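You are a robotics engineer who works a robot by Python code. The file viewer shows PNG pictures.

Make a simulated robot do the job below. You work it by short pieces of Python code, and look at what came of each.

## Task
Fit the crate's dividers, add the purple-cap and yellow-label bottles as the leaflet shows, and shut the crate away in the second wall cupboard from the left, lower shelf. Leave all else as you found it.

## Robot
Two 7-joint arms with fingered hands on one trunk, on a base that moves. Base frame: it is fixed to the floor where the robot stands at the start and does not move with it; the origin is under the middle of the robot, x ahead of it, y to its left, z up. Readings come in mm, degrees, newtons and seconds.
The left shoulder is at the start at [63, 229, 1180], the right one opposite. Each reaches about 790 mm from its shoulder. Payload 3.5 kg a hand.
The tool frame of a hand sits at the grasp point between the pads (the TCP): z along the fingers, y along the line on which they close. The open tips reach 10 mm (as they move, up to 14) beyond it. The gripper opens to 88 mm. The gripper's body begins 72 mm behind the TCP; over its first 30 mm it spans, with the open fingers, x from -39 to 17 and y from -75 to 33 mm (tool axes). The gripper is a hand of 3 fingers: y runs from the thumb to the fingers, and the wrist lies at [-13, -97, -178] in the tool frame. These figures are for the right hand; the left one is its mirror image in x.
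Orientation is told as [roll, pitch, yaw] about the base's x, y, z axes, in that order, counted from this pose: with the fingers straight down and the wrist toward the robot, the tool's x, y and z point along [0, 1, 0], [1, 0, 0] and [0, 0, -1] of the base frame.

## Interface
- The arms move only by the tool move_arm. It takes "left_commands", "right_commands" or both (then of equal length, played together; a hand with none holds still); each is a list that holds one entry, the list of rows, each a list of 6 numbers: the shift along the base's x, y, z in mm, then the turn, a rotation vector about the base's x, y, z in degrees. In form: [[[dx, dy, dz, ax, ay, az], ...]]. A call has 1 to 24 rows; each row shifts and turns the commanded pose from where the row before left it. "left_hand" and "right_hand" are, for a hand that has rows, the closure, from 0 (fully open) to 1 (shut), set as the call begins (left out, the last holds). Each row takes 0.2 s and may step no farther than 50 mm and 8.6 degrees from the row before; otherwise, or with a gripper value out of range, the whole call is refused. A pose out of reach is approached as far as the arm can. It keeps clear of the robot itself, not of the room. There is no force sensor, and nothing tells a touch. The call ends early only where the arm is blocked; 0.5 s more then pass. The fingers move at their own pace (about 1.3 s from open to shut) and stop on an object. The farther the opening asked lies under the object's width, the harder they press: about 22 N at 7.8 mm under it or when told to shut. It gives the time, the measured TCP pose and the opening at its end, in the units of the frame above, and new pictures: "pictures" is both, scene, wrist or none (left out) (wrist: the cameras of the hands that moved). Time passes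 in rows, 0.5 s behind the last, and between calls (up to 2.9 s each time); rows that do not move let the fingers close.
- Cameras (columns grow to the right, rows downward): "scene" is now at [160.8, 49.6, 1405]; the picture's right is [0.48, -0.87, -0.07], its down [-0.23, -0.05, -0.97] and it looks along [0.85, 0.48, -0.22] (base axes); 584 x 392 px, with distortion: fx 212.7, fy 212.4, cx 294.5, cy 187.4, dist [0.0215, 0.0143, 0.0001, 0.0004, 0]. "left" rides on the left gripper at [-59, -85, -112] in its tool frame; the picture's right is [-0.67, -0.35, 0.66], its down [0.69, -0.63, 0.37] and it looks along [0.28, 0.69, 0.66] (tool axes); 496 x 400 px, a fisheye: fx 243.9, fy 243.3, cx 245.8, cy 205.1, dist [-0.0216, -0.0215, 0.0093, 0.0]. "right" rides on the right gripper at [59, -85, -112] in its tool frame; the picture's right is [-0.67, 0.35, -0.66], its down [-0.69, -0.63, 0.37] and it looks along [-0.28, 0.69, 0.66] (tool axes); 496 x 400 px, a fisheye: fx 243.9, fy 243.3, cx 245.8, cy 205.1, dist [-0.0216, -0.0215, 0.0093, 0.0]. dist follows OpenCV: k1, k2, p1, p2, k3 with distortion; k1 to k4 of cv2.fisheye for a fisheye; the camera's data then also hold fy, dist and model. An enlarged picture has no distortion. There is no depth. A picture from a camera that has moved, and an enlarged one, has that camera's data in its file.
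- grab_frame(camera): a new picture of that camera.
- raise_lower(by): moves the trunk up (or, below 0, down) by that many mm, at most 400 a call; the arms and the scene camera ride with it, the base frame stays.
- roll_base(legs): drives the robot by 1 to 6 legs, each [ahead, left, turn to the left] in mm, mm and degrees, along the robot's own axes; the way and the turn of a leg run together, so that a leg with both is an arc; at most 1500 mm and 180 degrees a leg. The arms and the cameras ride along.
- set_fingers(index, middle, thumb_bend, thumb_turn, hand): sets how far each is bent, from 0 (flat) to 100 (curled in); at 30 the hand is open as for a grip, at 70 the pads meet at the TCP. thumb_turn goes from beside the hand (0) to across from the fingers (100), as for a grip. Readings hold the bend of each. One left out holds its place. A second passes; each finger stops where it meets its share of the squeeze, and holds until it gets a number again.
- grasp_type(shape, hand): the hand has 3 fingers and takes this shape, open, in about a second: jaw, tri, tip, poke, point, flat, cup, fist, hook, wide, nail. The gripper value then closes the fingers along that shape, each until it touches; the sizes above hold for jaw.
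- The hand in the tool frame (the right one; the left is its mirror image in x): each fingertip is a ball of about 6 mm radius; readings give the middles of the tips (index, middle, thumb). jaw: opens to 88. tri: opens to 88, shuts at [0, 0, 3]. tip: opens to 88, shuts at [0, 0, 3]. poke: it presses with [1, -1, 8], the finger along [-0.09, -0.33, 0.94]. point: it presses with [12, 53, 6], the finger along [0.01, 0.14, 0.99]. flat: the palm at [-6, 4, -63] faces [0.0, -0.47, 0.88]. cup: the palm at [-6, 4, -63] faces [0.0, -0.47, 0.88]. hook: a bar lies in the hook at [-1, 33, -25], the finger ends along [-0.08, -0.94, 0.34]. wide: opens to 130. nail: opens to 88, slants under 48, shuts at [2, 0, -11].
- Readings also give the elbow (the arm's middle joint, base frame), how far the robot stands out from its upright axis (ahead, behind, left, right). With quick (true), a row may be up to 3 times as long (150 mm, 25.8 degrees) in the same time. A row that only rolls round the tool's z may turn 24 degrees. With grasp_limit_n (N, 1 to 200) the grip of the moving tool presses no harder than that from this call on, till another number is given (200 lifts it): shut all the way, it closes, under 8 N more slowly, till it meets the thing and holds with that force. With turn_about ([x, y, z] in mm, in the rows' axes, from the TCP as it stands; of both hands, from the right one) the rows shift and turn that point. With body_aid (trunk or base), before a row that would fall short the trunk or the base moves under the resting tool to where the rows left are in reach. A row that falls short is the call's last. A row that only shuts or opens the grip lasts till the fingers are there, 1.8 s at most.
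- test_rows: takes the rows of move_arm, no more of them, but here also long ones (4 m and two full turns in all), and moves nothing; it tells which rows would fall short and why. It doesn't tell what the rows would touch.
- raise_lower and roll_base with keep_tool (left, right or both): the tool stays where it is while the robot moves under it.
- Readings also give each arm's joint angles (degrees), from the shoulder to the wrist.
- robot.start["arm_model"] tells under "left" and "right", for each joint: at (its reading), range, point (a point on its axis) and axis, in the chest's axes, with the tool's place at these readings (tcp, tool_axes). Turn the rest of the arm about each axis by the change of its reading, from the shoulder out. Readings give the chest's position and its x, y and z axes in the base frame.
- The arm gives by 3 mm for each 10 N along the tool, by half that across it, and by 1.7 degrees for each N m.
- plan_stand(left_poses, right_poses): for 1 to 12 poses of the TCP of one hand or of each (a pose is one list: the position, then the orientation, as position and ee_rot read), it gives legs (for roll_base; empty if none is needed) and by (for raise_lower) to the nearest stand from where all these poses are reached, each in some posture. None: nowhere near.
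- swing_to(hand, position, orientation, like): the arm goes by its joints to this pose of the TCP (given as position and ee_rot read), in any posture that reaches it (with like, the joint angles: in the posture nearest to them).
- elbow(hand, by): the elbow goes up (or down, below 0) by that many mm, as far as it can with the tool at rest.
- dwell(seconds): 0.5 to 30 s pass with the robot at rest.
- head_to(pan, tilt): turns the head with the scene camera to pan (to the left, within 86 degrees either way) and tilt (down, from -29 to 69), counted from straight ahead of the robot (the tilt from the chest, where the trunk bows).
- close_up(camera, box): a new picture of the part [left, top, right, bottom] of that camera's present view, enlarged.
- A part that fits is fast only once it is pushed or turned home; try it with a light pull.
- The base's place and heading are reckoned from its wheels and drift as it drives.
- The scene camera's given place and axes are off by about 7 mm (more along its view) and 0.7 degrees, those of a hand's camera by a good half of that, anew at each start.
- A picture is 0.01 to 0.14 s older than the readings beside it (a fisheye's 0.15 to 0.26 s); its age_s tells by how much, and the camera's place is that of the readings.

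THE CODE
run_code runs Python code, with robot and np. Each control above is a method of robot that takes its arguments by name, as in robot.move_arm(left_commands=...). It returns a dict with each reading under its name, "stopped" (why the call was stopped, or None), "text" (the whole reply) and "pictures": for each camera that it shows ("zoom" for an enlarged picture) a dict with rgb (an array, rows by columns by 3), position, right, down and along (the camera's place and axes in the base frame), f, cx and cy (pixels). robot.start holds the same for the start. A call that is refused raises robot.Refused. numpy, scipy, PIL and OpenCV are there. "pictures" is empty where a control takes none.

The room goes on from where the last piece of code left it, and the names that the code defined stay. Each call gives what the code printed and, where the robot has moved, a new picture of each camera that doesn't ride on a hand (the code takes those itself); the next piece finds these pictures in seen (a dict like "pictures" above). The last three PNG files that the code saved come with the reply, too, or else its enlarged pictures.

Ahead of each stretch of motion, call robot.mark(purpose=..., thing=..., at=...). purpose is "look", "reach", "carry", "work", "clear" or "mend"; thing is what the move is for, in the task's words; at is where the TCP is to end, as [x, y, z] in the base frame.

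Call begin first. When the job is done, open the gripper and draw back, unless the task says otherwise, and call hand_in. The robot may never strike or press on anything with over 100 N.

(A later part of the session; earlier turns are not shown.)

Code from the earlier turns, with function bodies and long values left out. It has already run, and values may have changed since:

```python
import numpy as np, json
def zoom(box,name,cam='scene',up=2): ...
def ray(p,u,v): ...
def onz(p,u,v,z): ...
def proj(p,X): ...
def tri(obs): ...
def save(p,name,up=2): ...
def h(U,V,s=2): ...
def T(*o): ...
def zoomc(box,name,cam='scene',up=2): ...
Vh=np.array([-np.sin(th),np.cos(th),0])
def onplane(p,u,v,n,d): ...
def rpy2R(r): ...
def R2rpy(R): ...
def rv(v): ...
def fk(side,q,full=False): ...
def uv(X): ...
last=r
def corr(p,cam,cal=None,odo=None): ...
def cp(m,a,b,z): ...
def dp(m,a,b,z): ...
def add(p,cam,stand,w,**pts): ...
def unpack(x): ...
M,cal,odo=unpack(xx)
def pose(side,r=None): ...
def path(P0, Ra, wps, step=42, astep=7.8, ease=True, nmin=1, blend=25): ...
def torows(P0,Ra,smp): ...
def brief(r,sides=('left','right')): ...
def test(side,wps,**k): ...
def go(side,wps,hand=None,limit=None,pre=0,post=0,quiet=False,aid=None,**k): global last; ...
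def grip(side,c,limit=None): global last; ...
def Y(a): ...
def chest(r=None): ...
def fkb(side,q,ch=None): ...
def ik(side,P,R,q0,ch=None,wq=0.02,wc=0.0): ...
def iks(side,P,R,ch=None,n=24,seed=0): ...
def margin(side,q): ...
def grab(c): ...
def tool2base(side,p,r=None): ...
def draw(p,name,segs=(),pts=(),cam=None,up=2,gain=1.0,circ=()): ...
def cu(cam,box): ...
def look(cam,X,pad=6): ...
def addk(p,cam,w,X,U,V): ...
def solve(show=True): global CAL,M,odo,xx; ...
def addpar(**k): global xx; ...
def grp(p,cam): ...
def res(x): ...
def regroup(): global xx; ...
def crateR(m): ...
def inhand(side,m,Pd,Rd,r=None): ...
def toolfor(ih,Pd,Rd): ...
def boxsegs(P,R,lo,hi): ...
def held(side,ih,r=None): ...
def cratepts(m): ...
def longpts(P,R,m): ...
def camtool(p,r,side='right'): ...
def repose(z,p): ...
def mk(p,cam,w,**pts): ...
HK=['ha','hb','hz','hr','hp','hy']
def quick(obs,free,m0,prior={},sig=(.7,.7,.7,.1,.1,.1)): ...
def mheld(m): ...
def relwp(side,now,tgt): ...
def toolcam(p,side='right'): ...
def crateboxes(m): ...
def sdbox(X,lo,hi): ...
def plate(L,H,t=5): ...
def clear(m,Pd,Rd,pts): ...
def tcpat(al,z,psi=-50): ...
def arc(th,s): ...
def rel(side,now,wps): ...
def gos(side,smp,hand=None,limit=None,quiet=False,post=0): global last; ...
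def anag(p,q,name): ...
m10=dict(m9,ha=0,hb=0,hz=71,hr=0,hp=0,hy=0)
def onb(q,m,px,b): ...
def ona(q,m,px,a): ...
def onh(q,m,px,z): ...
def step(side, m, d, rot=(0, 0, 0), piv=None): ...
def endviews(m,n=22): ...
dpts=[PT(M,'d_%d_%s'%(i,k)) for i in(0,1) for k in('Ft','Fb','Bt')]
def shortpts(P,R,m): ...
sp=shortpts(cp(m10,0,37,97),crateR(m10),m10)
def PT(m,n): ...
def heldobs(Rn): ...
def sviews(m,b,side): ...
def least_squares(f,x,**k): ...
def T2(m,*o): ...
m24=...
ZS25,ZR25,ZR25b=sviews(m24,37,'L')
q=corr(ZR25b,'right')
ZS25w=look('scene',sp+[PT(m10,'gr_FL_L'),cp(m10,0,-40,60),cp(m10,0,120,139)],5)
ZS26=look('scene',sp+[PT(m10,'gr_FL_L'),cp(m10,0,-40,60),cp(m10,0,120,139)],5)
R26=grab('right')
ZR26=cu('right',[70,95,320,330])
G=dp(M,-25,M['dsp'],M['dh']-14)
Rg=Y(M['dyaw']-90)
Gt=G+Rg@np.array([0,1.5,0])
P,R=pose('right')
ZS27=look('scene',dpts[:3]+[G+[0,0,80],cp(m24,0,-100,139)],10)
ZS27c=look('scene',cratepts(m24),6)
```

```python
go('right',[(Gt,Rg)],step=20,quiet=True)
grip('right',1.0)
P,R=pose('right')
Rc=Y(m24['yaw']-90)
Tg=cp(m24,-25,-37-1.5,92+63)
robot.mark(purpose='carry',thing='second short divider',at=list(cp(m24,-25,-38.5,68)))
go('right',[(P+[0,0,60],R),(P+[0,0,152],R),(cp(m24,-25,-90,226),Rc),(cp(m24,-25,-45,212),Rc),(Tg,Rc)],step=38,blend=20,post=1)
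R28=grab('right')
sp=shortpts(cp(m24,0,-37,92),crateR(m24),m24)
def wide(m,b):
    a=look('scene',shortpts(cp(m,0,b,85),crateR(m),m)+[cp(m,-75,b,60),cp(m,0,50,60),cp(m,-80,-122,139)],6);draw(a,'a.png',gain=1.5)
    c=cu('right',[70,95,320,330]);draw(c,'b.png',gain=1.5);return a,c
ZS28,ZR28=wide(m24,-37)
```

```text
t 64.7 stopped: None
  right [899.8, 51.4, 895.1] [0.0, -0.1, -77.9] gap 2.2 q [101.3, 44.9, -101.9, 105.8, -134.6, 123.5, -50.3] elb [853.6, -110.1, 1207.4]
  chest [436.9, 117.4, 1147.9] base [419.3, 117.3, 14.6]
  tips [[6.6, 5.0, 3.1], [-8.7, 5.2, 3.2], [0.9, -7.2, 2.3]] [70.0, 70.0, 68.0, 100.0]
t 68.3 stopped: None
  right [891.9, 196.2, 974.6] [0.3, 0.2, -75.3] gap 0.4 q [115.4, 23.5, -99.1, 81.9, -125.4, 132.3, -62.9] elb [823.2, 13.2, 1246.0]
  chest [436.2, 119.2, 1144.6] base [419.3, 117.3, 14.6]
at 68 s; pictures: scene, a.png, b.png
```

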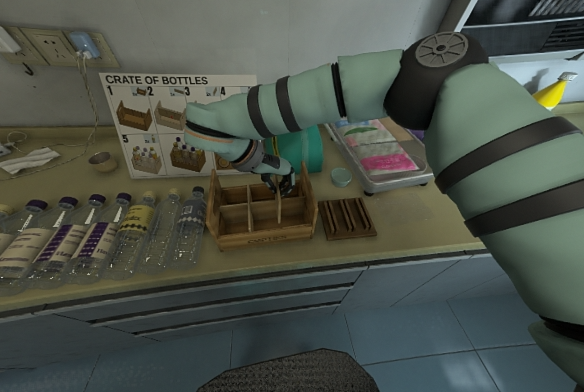

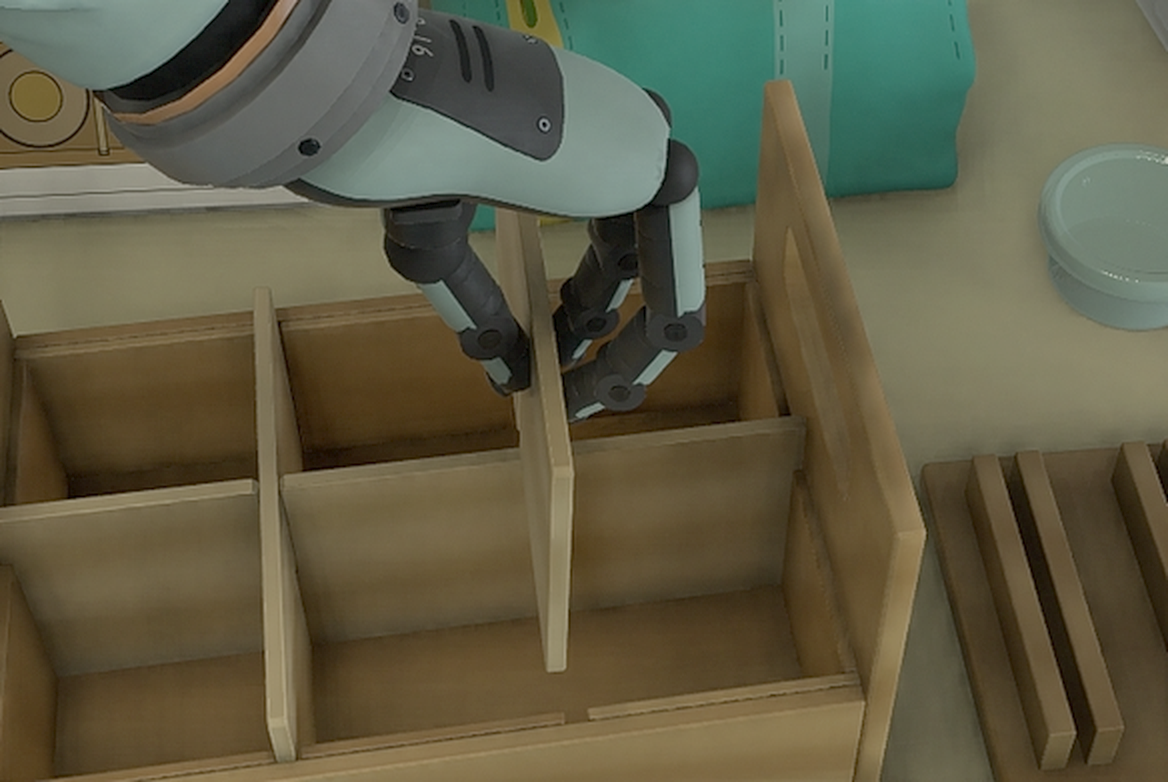

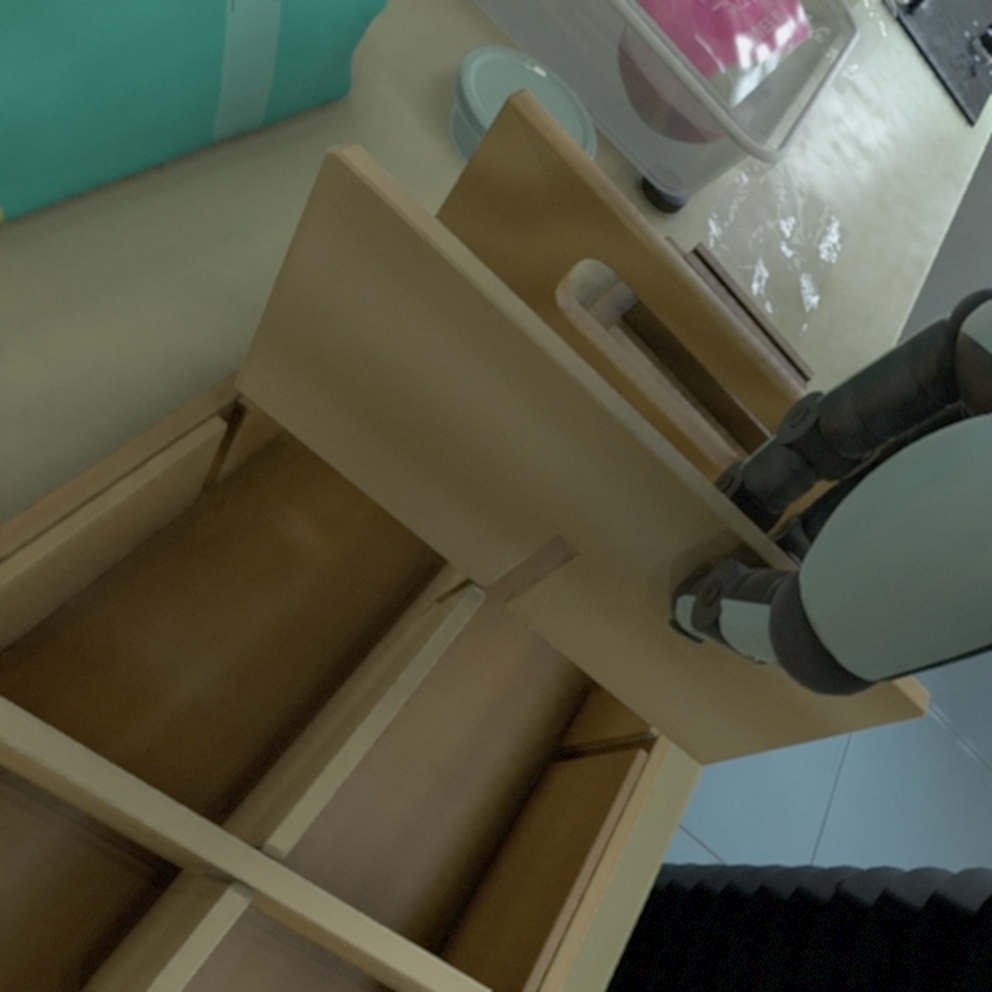

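```python
o28=mk(ZS28,'scene',1,k_Ft_L=(552,471),k_Ft_R=(574,468),k_Fb_L=(547,673),k_Fb_R=(567,670),gr_FR_L=(564,712),gr_FR_R=(589,709),top_BR_i=(766,83),top_BR_o=(791,80),top_FR_i=(895,534),top_FR_o=(926,530),wall_FR=(863,701),wall_BR=(752,259))
o28+=mk(ZR28,'right',.8,k_Bt_L=(330,148),k_Ft_L=(927,714),k_Bb_L=(235,387),k_Fb_L=(703,766),k_Bs_L=(559,535),k_Fs_L=(580,554),gr_BR_L=(228,425),gr_BR_R=(247,409),gr_FR_L=(641,747),gr_FR_R=(648,731),top_BR_o=(524,88))
m28=quick(o28,HK+['cx','cy','z0','yaw'],dict(m24,hb=-37,hy=0,ha=0,hz=92,hr=0,hp=0),prior=dict(cx=.7,cy=.7,z0=.7,yaw=.2),sig=(1.2,1.2,1.2,.12,.12,.12))
now=mheld(m28)
go('right',[relwp('right',now,(cp(m28,0,-37.0,85.5),crateR(m28)))],step=3,astep=2,post=2)
R29=grab('right');ZS29,ZR29=wide(m28,-37)
ZR29c=look('right',[cp(m28,0,-37,84)],20);draw(ZR29c,'c.png',gain=1.6);
```

```text
{'ha': (-2.69, 0.37), 'hb': (-32.99, 0.43), 'hz': (91.83, 0.63), 'hr': (2.88, 0.27), 'hp': (1.77, 0.28), 'hy': (-0.95, 0.29), 'cx': (908.28, 0.59), 'cy': (240.24, 0.62), 'z0': (820.12, 0.6), 'yaw': (14.77, 0.12)}
rms 0.7 [('scene', 'wall_FR', [2.5, -0.7])]
t 69.6 stopped: None
  right [892.6, 196.8, 968.5] [1.6, -3.0, -74.4] gap 1.5 q [116.1, 21.4, -101.5, 81.5, -126.6, 132.8, -62.7] elb [820.7, 20.1, 1243.5]
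  chest [436.2, 119.2, 1144.5] base [419.3, 117.3, 14.6]
at 70 s; pictures: scene, a.png, b.png, c.png
```

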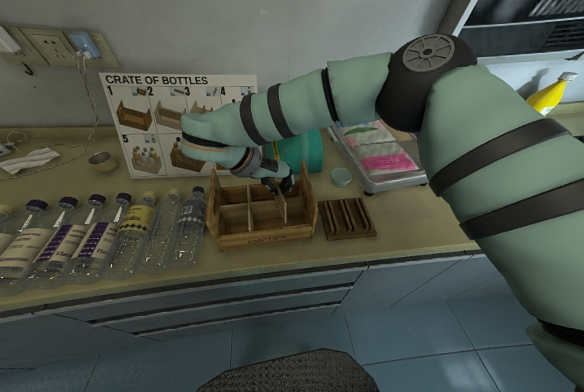

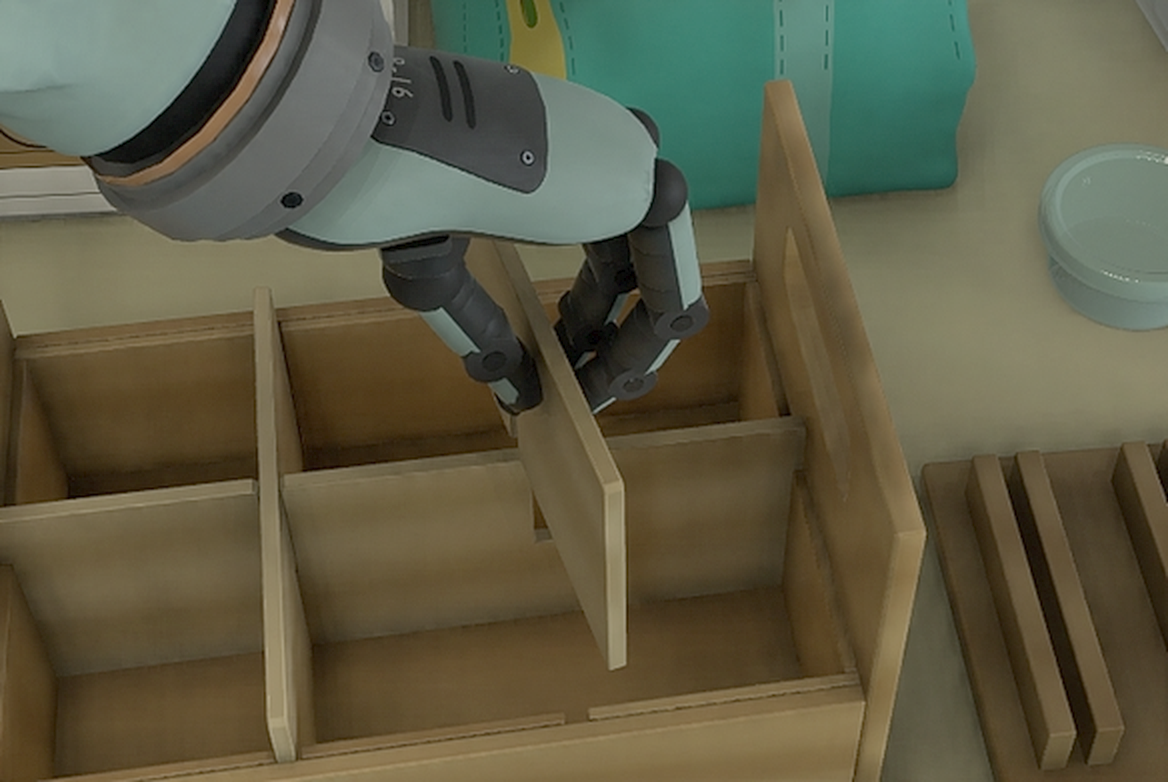

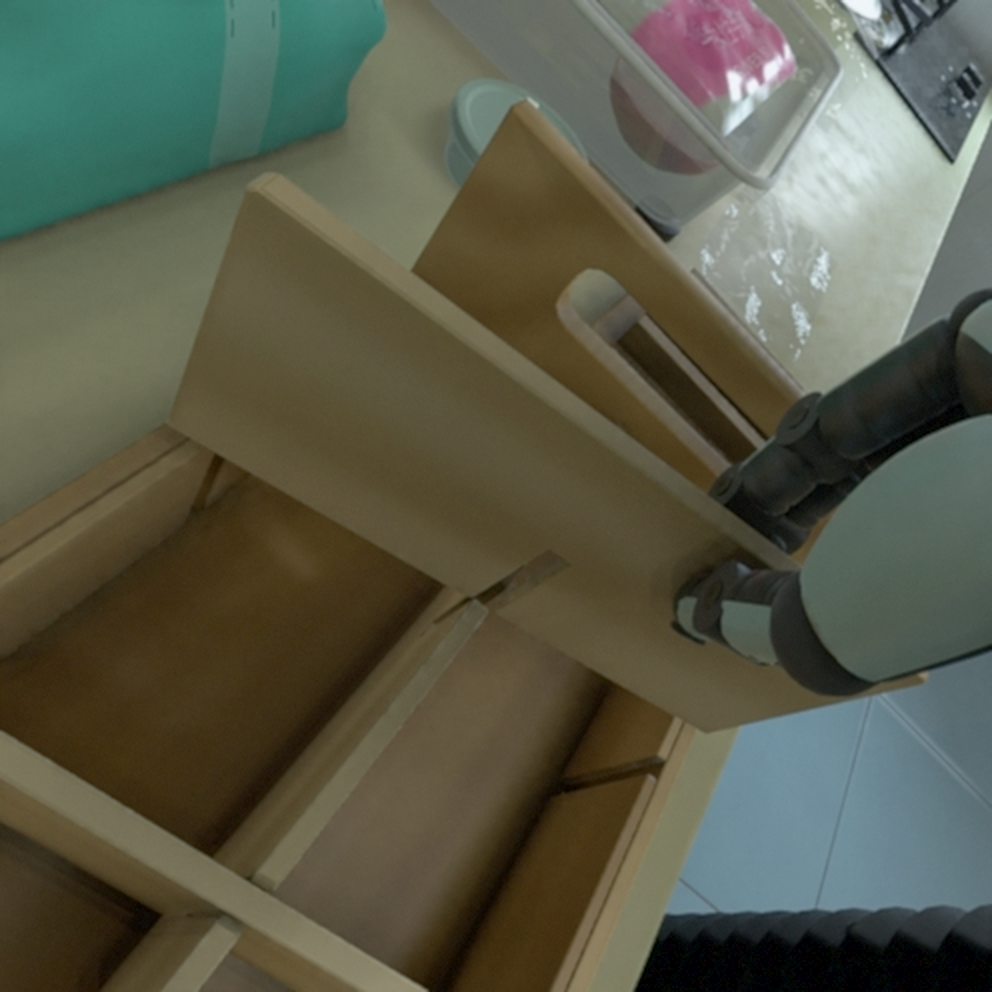

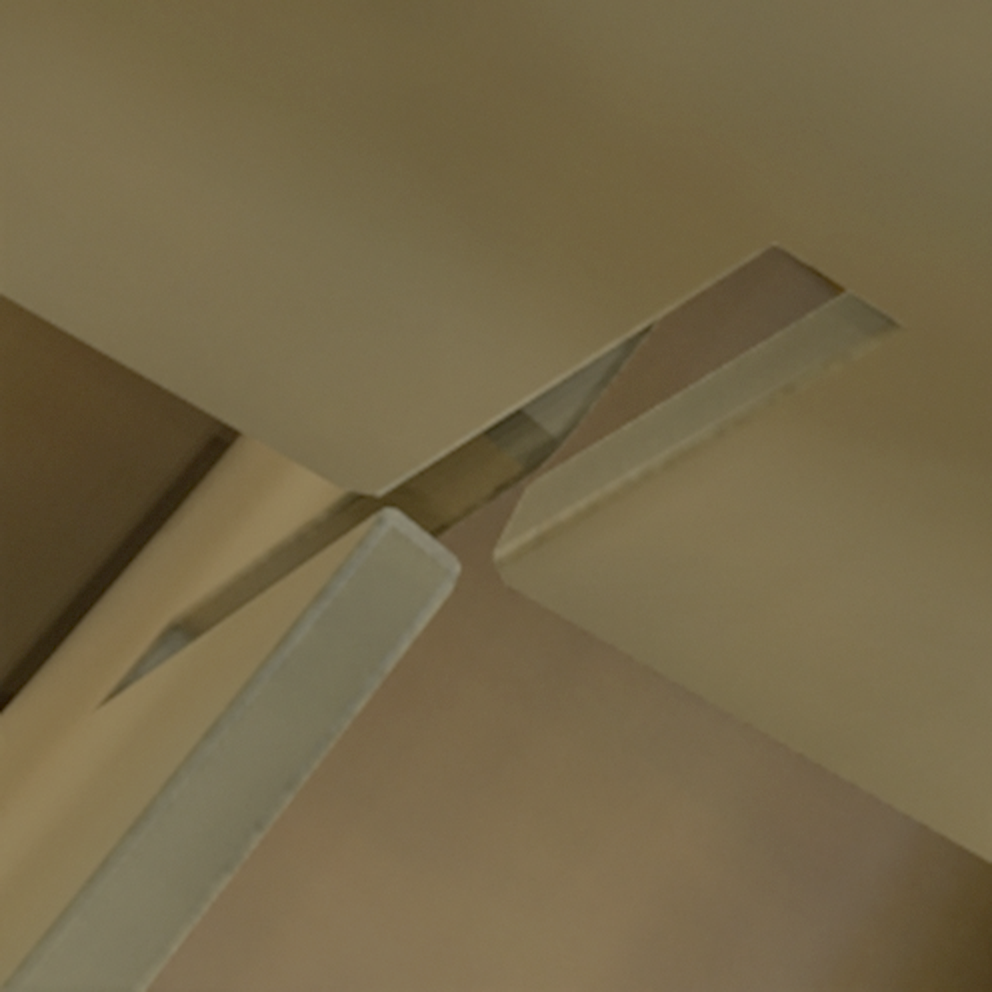

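```python
print(last['right_fingertips'],last['right_bend'])
o29=mk(ZS29,'scene',1,k_Ft_L=(604,489),k_Ft_R=(625,484),k_Fb_L=(610,670),k_Fb_R=(628,666),gr_FR_L=(564,712),gr_FR_R=(589,709),top_BR_i=(766,83),top_BR_o=(791,80),top_FR_i=(895,534),top_FR_o=(926,530),wall_BR=(752,259))
o29+=mk(ZR29,'right',.8,k_Bt_L=(249,184),k_Ft_L=(926,684),k_Bb_L=(166,423),k_Fb_L=(706,733),gr_FR_L=(650,773),gr_FR_R=(657,757),top_BR_o=(527,99))+mk(ZR29c,'right',.2,k_Bs_L=(775,243),k_Fs_L=(905,325))
m29=quick(o29,HK+['cx','cy','z0','yaw'],dict(m28,hb=-37,hy=8,ha=0,hz=86,hr=0,hp=0),prior=dict(cx=.7,cy=.7,z0=.7,yaw=.2),sig=(1.2,1.2,1.2,.12,.12,.12))
```

```text
[[5.5, 2.8, 1.9], [-6.7, 6.1, 2.6], [-2.0, -6.2, 2.1]] [71.0, 70.0, 69.0, 100.0]
{'ha': (0.79, 0.44), 'hb': (-34.96, 0.47), 'hz': (85.97, 0.65), 'hr': (-0.82, 0.28), 'hp': (-1.09, 0.3), 'hy': (10.0, 0.29), 'cx': (908.57, 0.64), 'cy': (240.48, 0.67), 'z0': (820.12, 0.62), 'yaw': (14.79, 0.12)}
rms 0.75 [('right', 'gr_FR_L', [-0.9, 2.1])]
at 70 s; pictures: none, as the robot has not moved
```

```python
last=robot.move_arm(right_commands=[[[0]*6]*4],right_hand=1.0,grasp_limit_n=8);brief(last,('right',));print(last['right_fingertips'],last['right_bend'])
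R30=grab('right');ZS30,ZR30=wide(m28,-37)
```

```text
t 70.7 stopped: None
  right [892.5, 196.8, 968.5] [1.6, -3.0, -74.4] gap 2.3 q [116.1, 21.4, -101.5, 81.5, -126.6, 132.8, -62.7] elb [820.7, 20.1, 1243.5]
  chest [436.2, 119.2, 1144.5] base [419.3, 117.3, 14.6]
[[5.2, 4.9, 2.9], [-9.1, 5.0, 1.0], [1.1, -7.8, 1.7]] [70.0, 71.0, 68.0, 100.0]
at 71 s; pictures: scene, a.png, b.png
```

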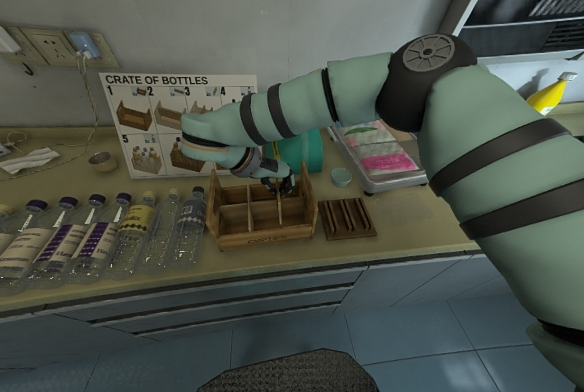

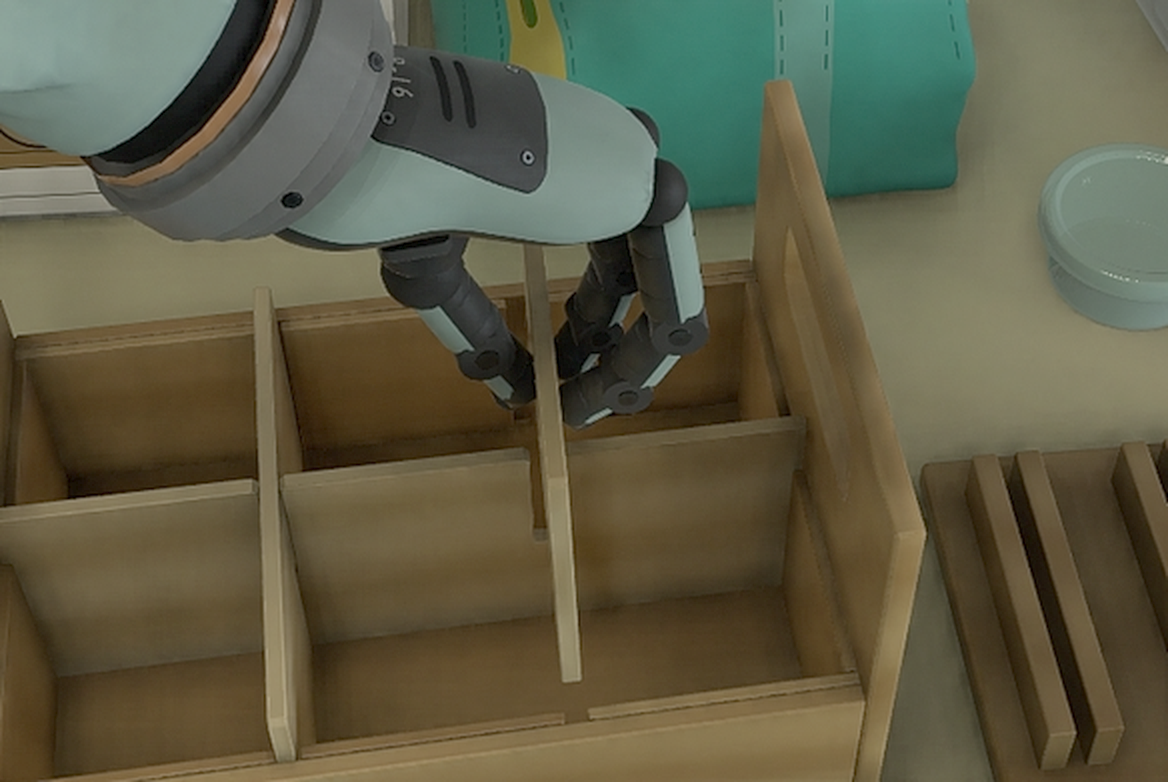

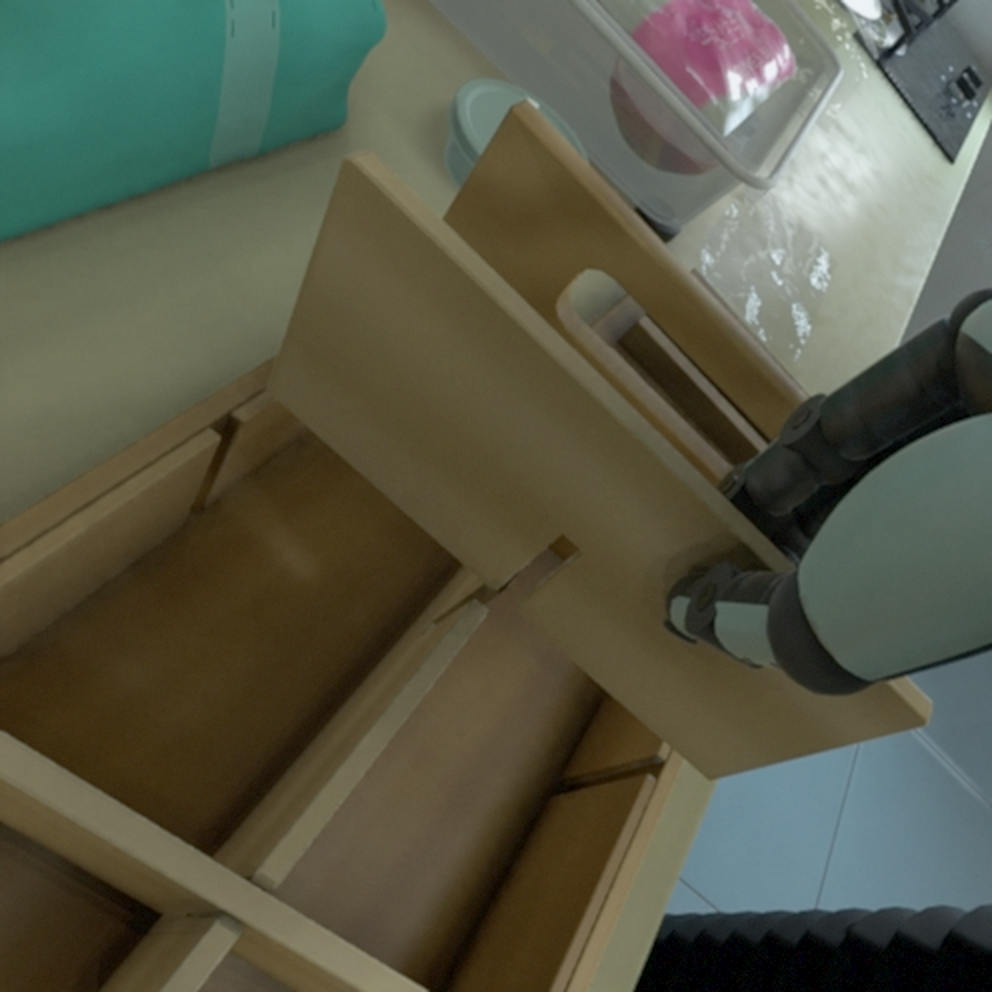

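```python
o30=mk(ZS30,'scene',1,k_Ft_L=(546,482),k_Ft_R=(568,480),k_Fb_L=(562,683),k_Fb_R=(581,681),gr_FR_L=(564,712),gr_FR_R=(589,709),gr_BR_L=(506,300),top_BR_i=(766,83),top_BR_o=(791,80),top_FR_i=(895,534),top_FR_o=(926,530),wall_BR=(752,259))
o30+=mk(ZR30,'right',.8,k_Bt_L=(346,156),k_Ft_L=(927,727),k_Bb_L=(267,394),k_Fb_L=(711,780),k_Bs_L=(561,535),k_Fs_L=(581,552),gr_BR_L=(222,437),gr_BR_R=(241,421),gr_FR_L=(650,773),gr_FR_R=(657,757),top_BR_o=(527,99))
m30=quick(o30,HK+['cx','cy','z0','yaw'],dict(m28,hb=-37,hy=0,ha=0,hz=86,hr=0,hp=0),prior=dict(cx=.7,cy=.7,z0=.7,yaw=.2),sig=(1.2,1.2,1.2,.12,.12,.12))
now=mheld(m30)
gos('right',[relwp('right',now,(cp(m30,a,-37.0,z),crateR(m30)@rv([m30['hr']*k,0,m30['hy']*k]))) for a,z,k in[(0,87,.5),(.3,85.5,0),(.3,82,0),(.3,77,0),(.3,72,0),(.3,69,0)]],post=1)
R31=grab('right');ZS31,ZR31=wide(m30,-37)
ZR31c=look('right',[cp(m28,0,-37,84)],20);draw(ZR31c,'c.png',gain=1.6);print(last['right_fingertips'])
```

```text
{'ha': (-3.5, 0.36), 'hb': (-40.24, 0.41), 'hz': (84.05, 0.6), 'hr': (-0.85, 0.27), 'hp': (3.3, 0.26), 'hy': (-3.83, 0.27), 'cx': (908.51, 0.62), 'cy': (240.4, 0.63), 'z0': (820.03, 0.62), 'yaw': (14.77, 0.12)}
rms 0.77 [('scene', 'gr_BR_L', [0.2, 3.2])]
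t 72.2 stopped: None
  right [892.2, 195.6, 950.2] [5.4, -2.1, -70.7] gap 2.5 q [113.9, 22.4, -100.6, 86.7, -130.1, 128.4, -56.8] elb [826.0, 18.1, 1235.9]
  chest [436.2, 119.1, 1144.5] base [419.3, 117.3, 14.6]
[[5.2, 4.9, 2.9], [-9.1, 5.0, 1.0], [0.2, -7.6, 2.4]]
at 72 s; pictures: scene, a.png, b.png, c.png
```

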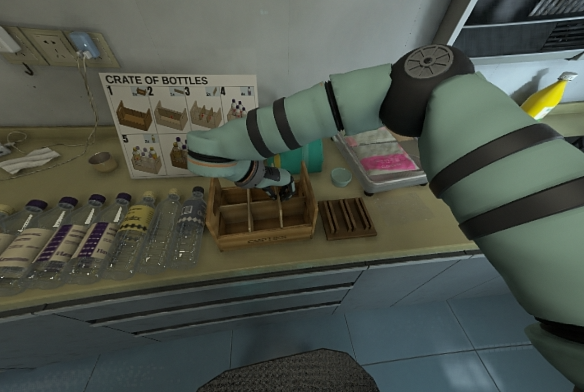

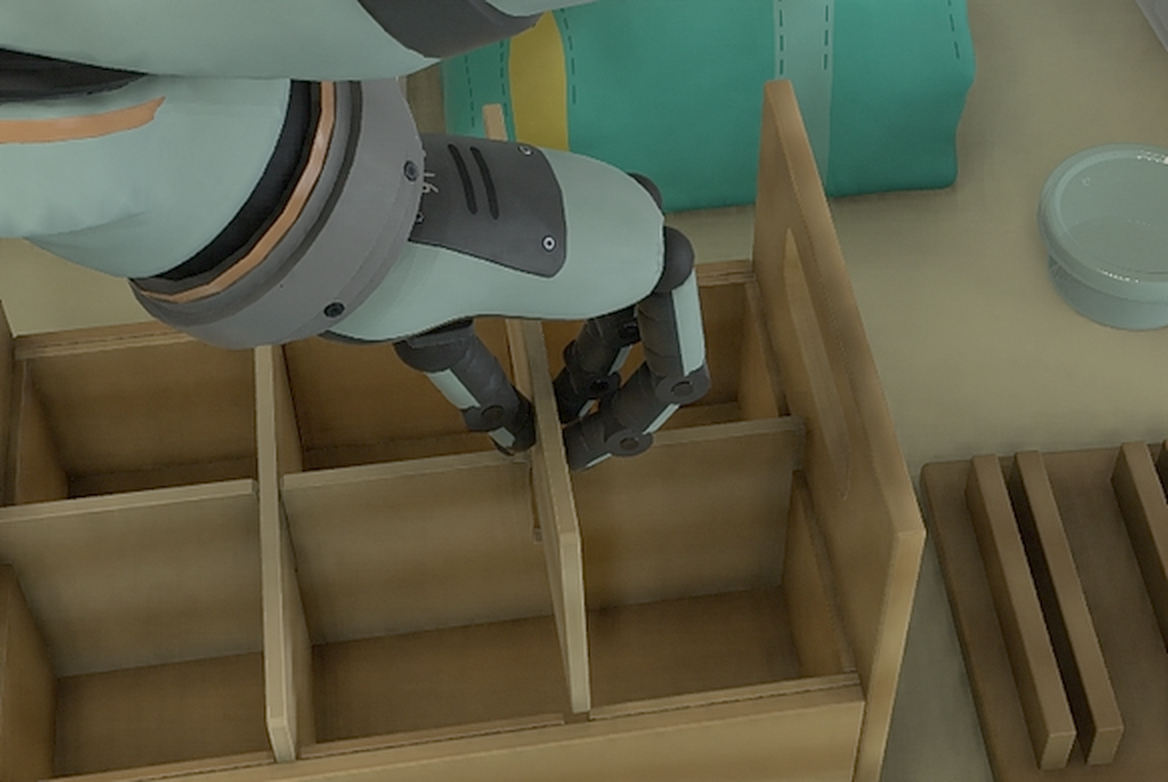

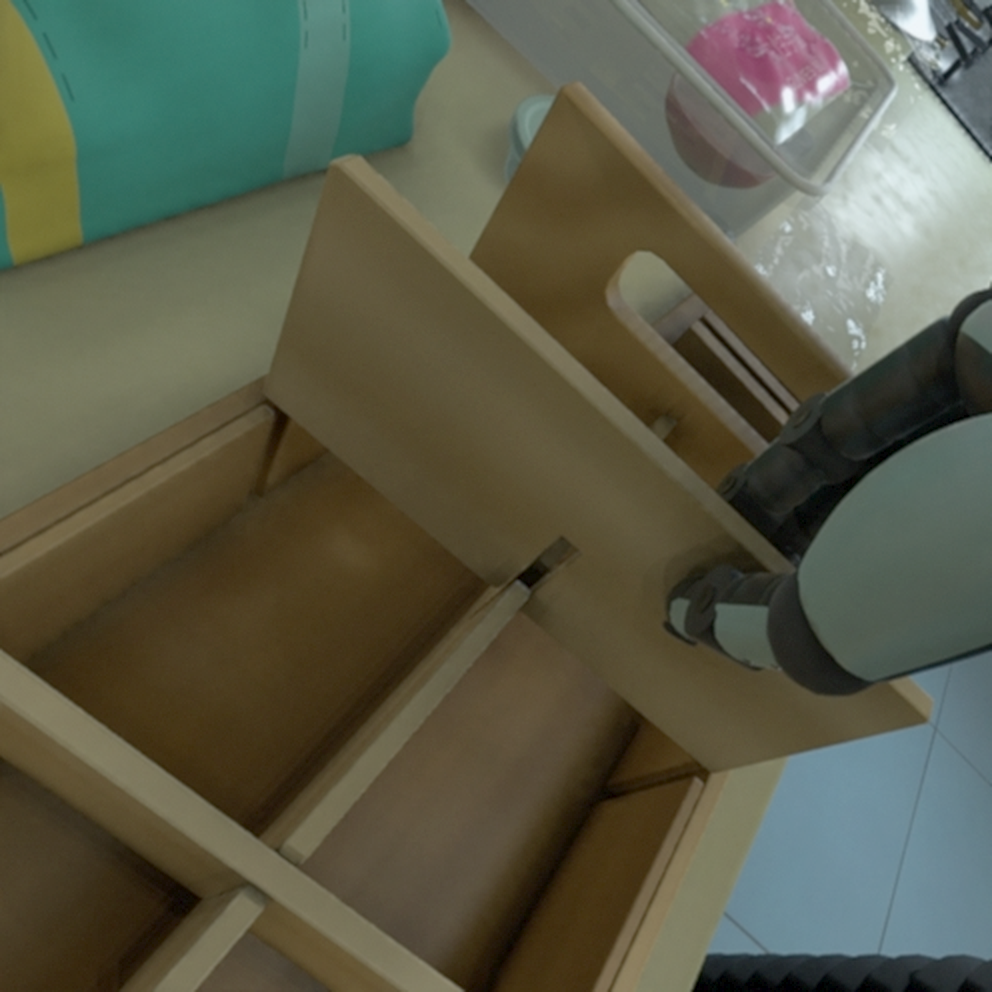

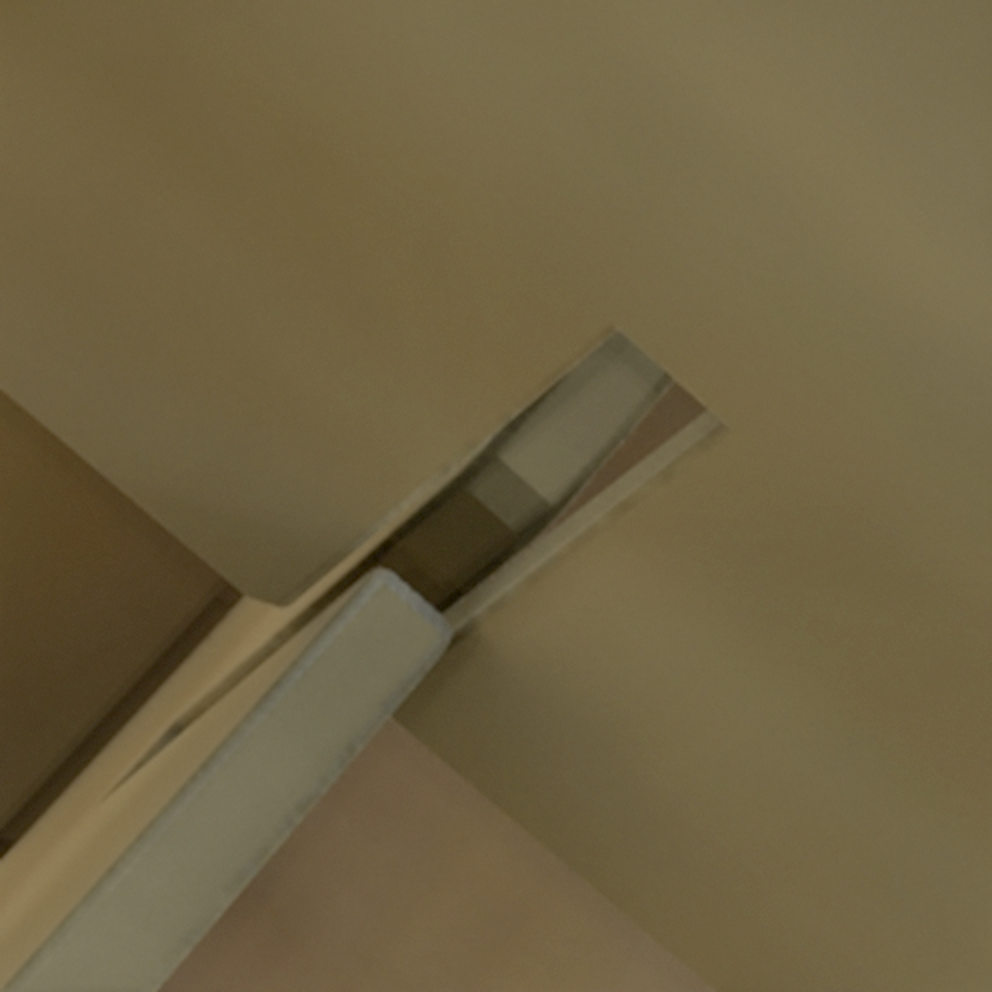

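```python
ZS31a,ZR31a,ZR31b=sviews(m30,-37,'R')
```

```text
at 72 s; pictures: a.png, b.png, c.png
```

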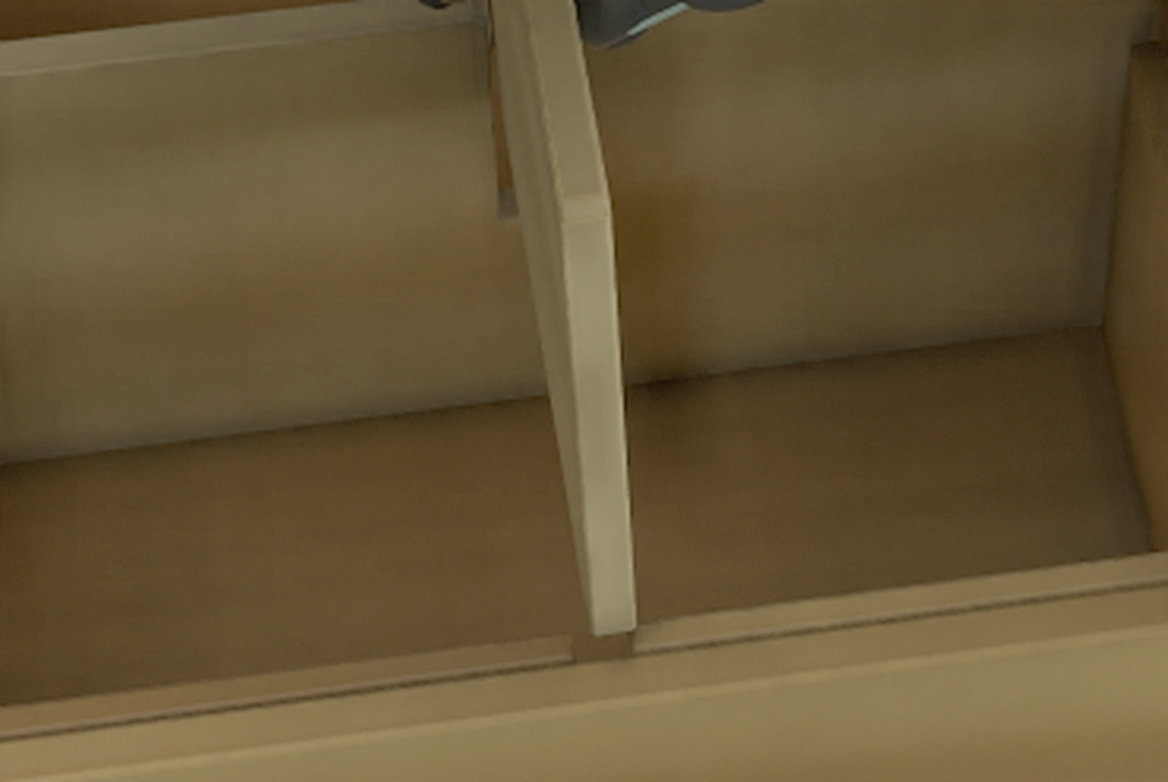

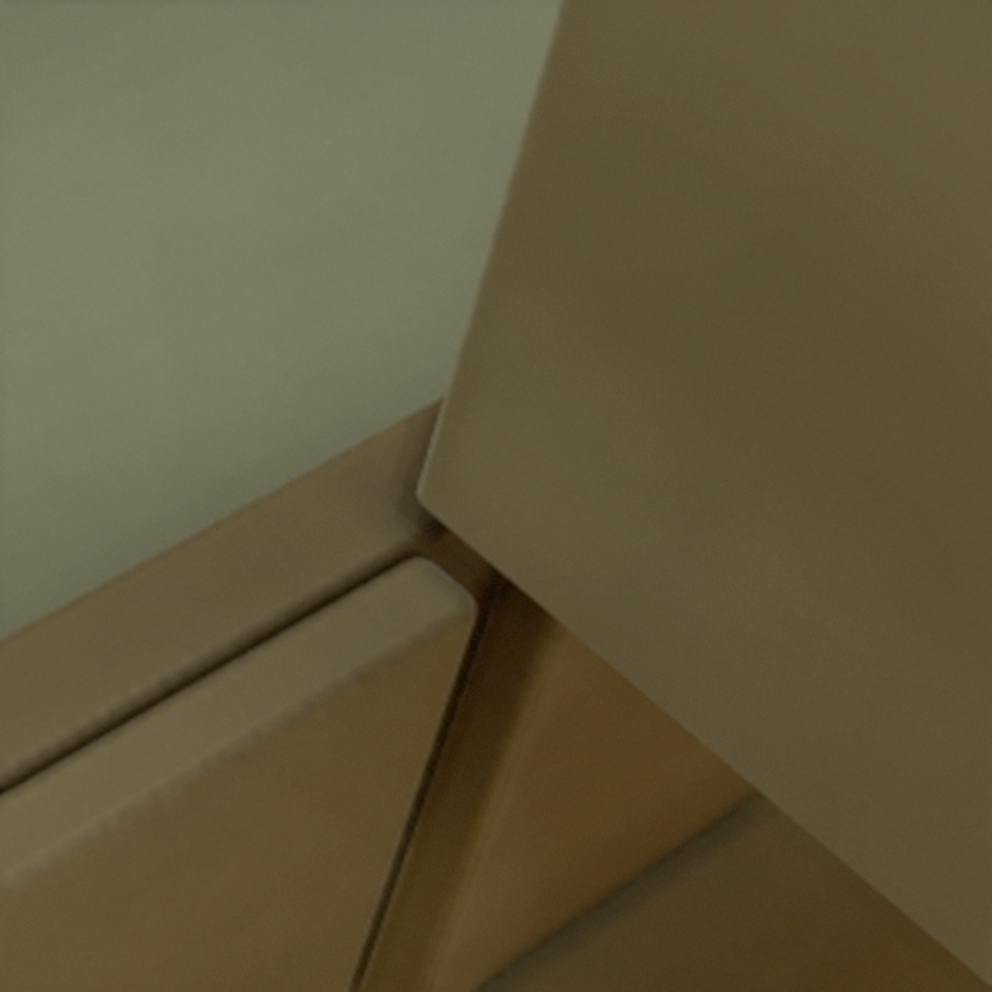

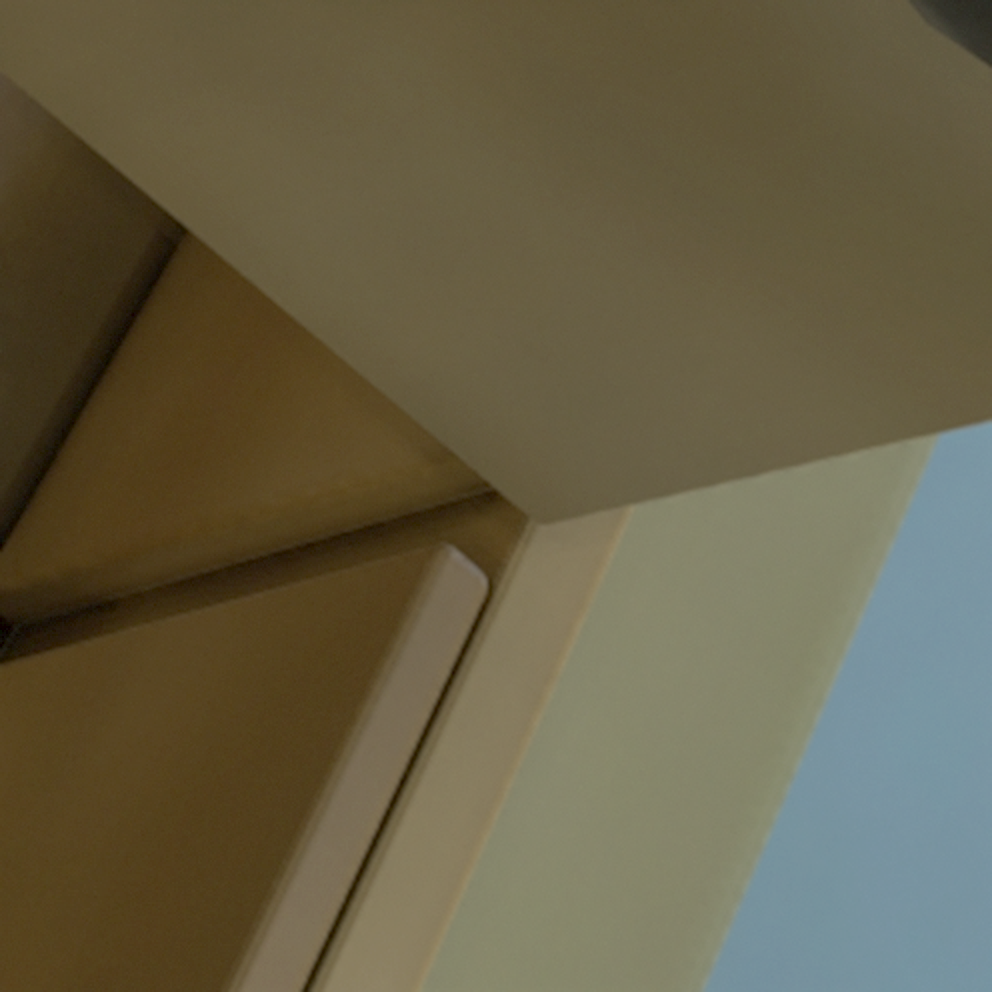

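```python
o31=mk(ZS31,'scene',1,k_Bt_L=(482,106),k_Bt_R=(500,104),top_BR_i=(766,83),top_BR_o=(791,80),top_FR_i=(895,534),top_FR_o=(926,530),wall_BR=(752,259))
o31+=mk(ZS31a,'scene',.7,k_Fb_L=(592,637),k_Fb_R=(637,631),k_Ft_L=(561,212),k_Ft_R=(611,206),gr_FR_L=(570,634),gr_FR_R=(634,625))
o31+=mk(ZR31,'right',.8,k_Bt_L=(333,159),k_Ft_L=(930,722),top_BR_o=(578,82))+mk(ZR31c,'right',.2,k_Bs_L=(612,324),k_Fs_L=(729,429))
o31+=mk(ZR31a,'right',.3,k_Bb_L=(414,502),gr_BR_L=(480,605))+mk(ZR31b,'right',.3,k_Fb_L=(538,526),gr_FR_L=(446,541))
m31=quick(o31,HK+['cx','cy','z0','yaw'],dict(m30,hb=-37,hy=0,ha=0,hz=69,hr=0,hp=0),prior=dict(cx=.7,cy=.7,z0=.7,yaw=.2),sig=(1.2,1.2,1.2,.12,.12,.12))
for n in('k_Fb_L','k_Bb_L'): print(n,(PT(m31,n)-cp(m31,0,0,0))@crateR(m31))
now=mheld(m31)
gos('right',[relwp('right',now,(cp(m31,0,-37.0,z),crateR(m31))) for z in(68,67,65,62.5,60)],post=1)
ZS32a,ZR32a,ZR32b=sviews(m31,-37,'R')
```

```text
{'ha': (-0.18, 0.32), 'hb': (-36.48, 0.3), 'hz': (69.58, 0.47), 'hr': (-0.94, 0.19), 'hp': (-0.44, 0.17), 'hy': (1.21, 0.16), 'cx': (908.59, 0.6), 'cy': (240.6, 0.62), 'z0': (819.89, 0.62), 'yaw': (14.75, 0.13)}
rms 1.37 [('right', 'top_BR_o', [0.9, -3.1]), ('right', 'gr_BR_L', [-2.6, -6.1])]
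k_Fb_L [-74.7 -35.6  69. ]
k_Bb_L [ 74.2 -32.4  70.1]
t 73.7 stopped: None
  right [894.3, 195.7, 942.3] [4.9, -1.6, -71.7] gap 2.5 q [112.6, 22.3, -100.5, 85.9, -129.9, 127.8, -56.1] elb [826.1, 16.6, 1228.7]
  chest [436.1, 119.1, 1144.5] base [419.3, 117.3, 14.6]
at 74 s; pictures: scene, a.png, b.png, c.png
```

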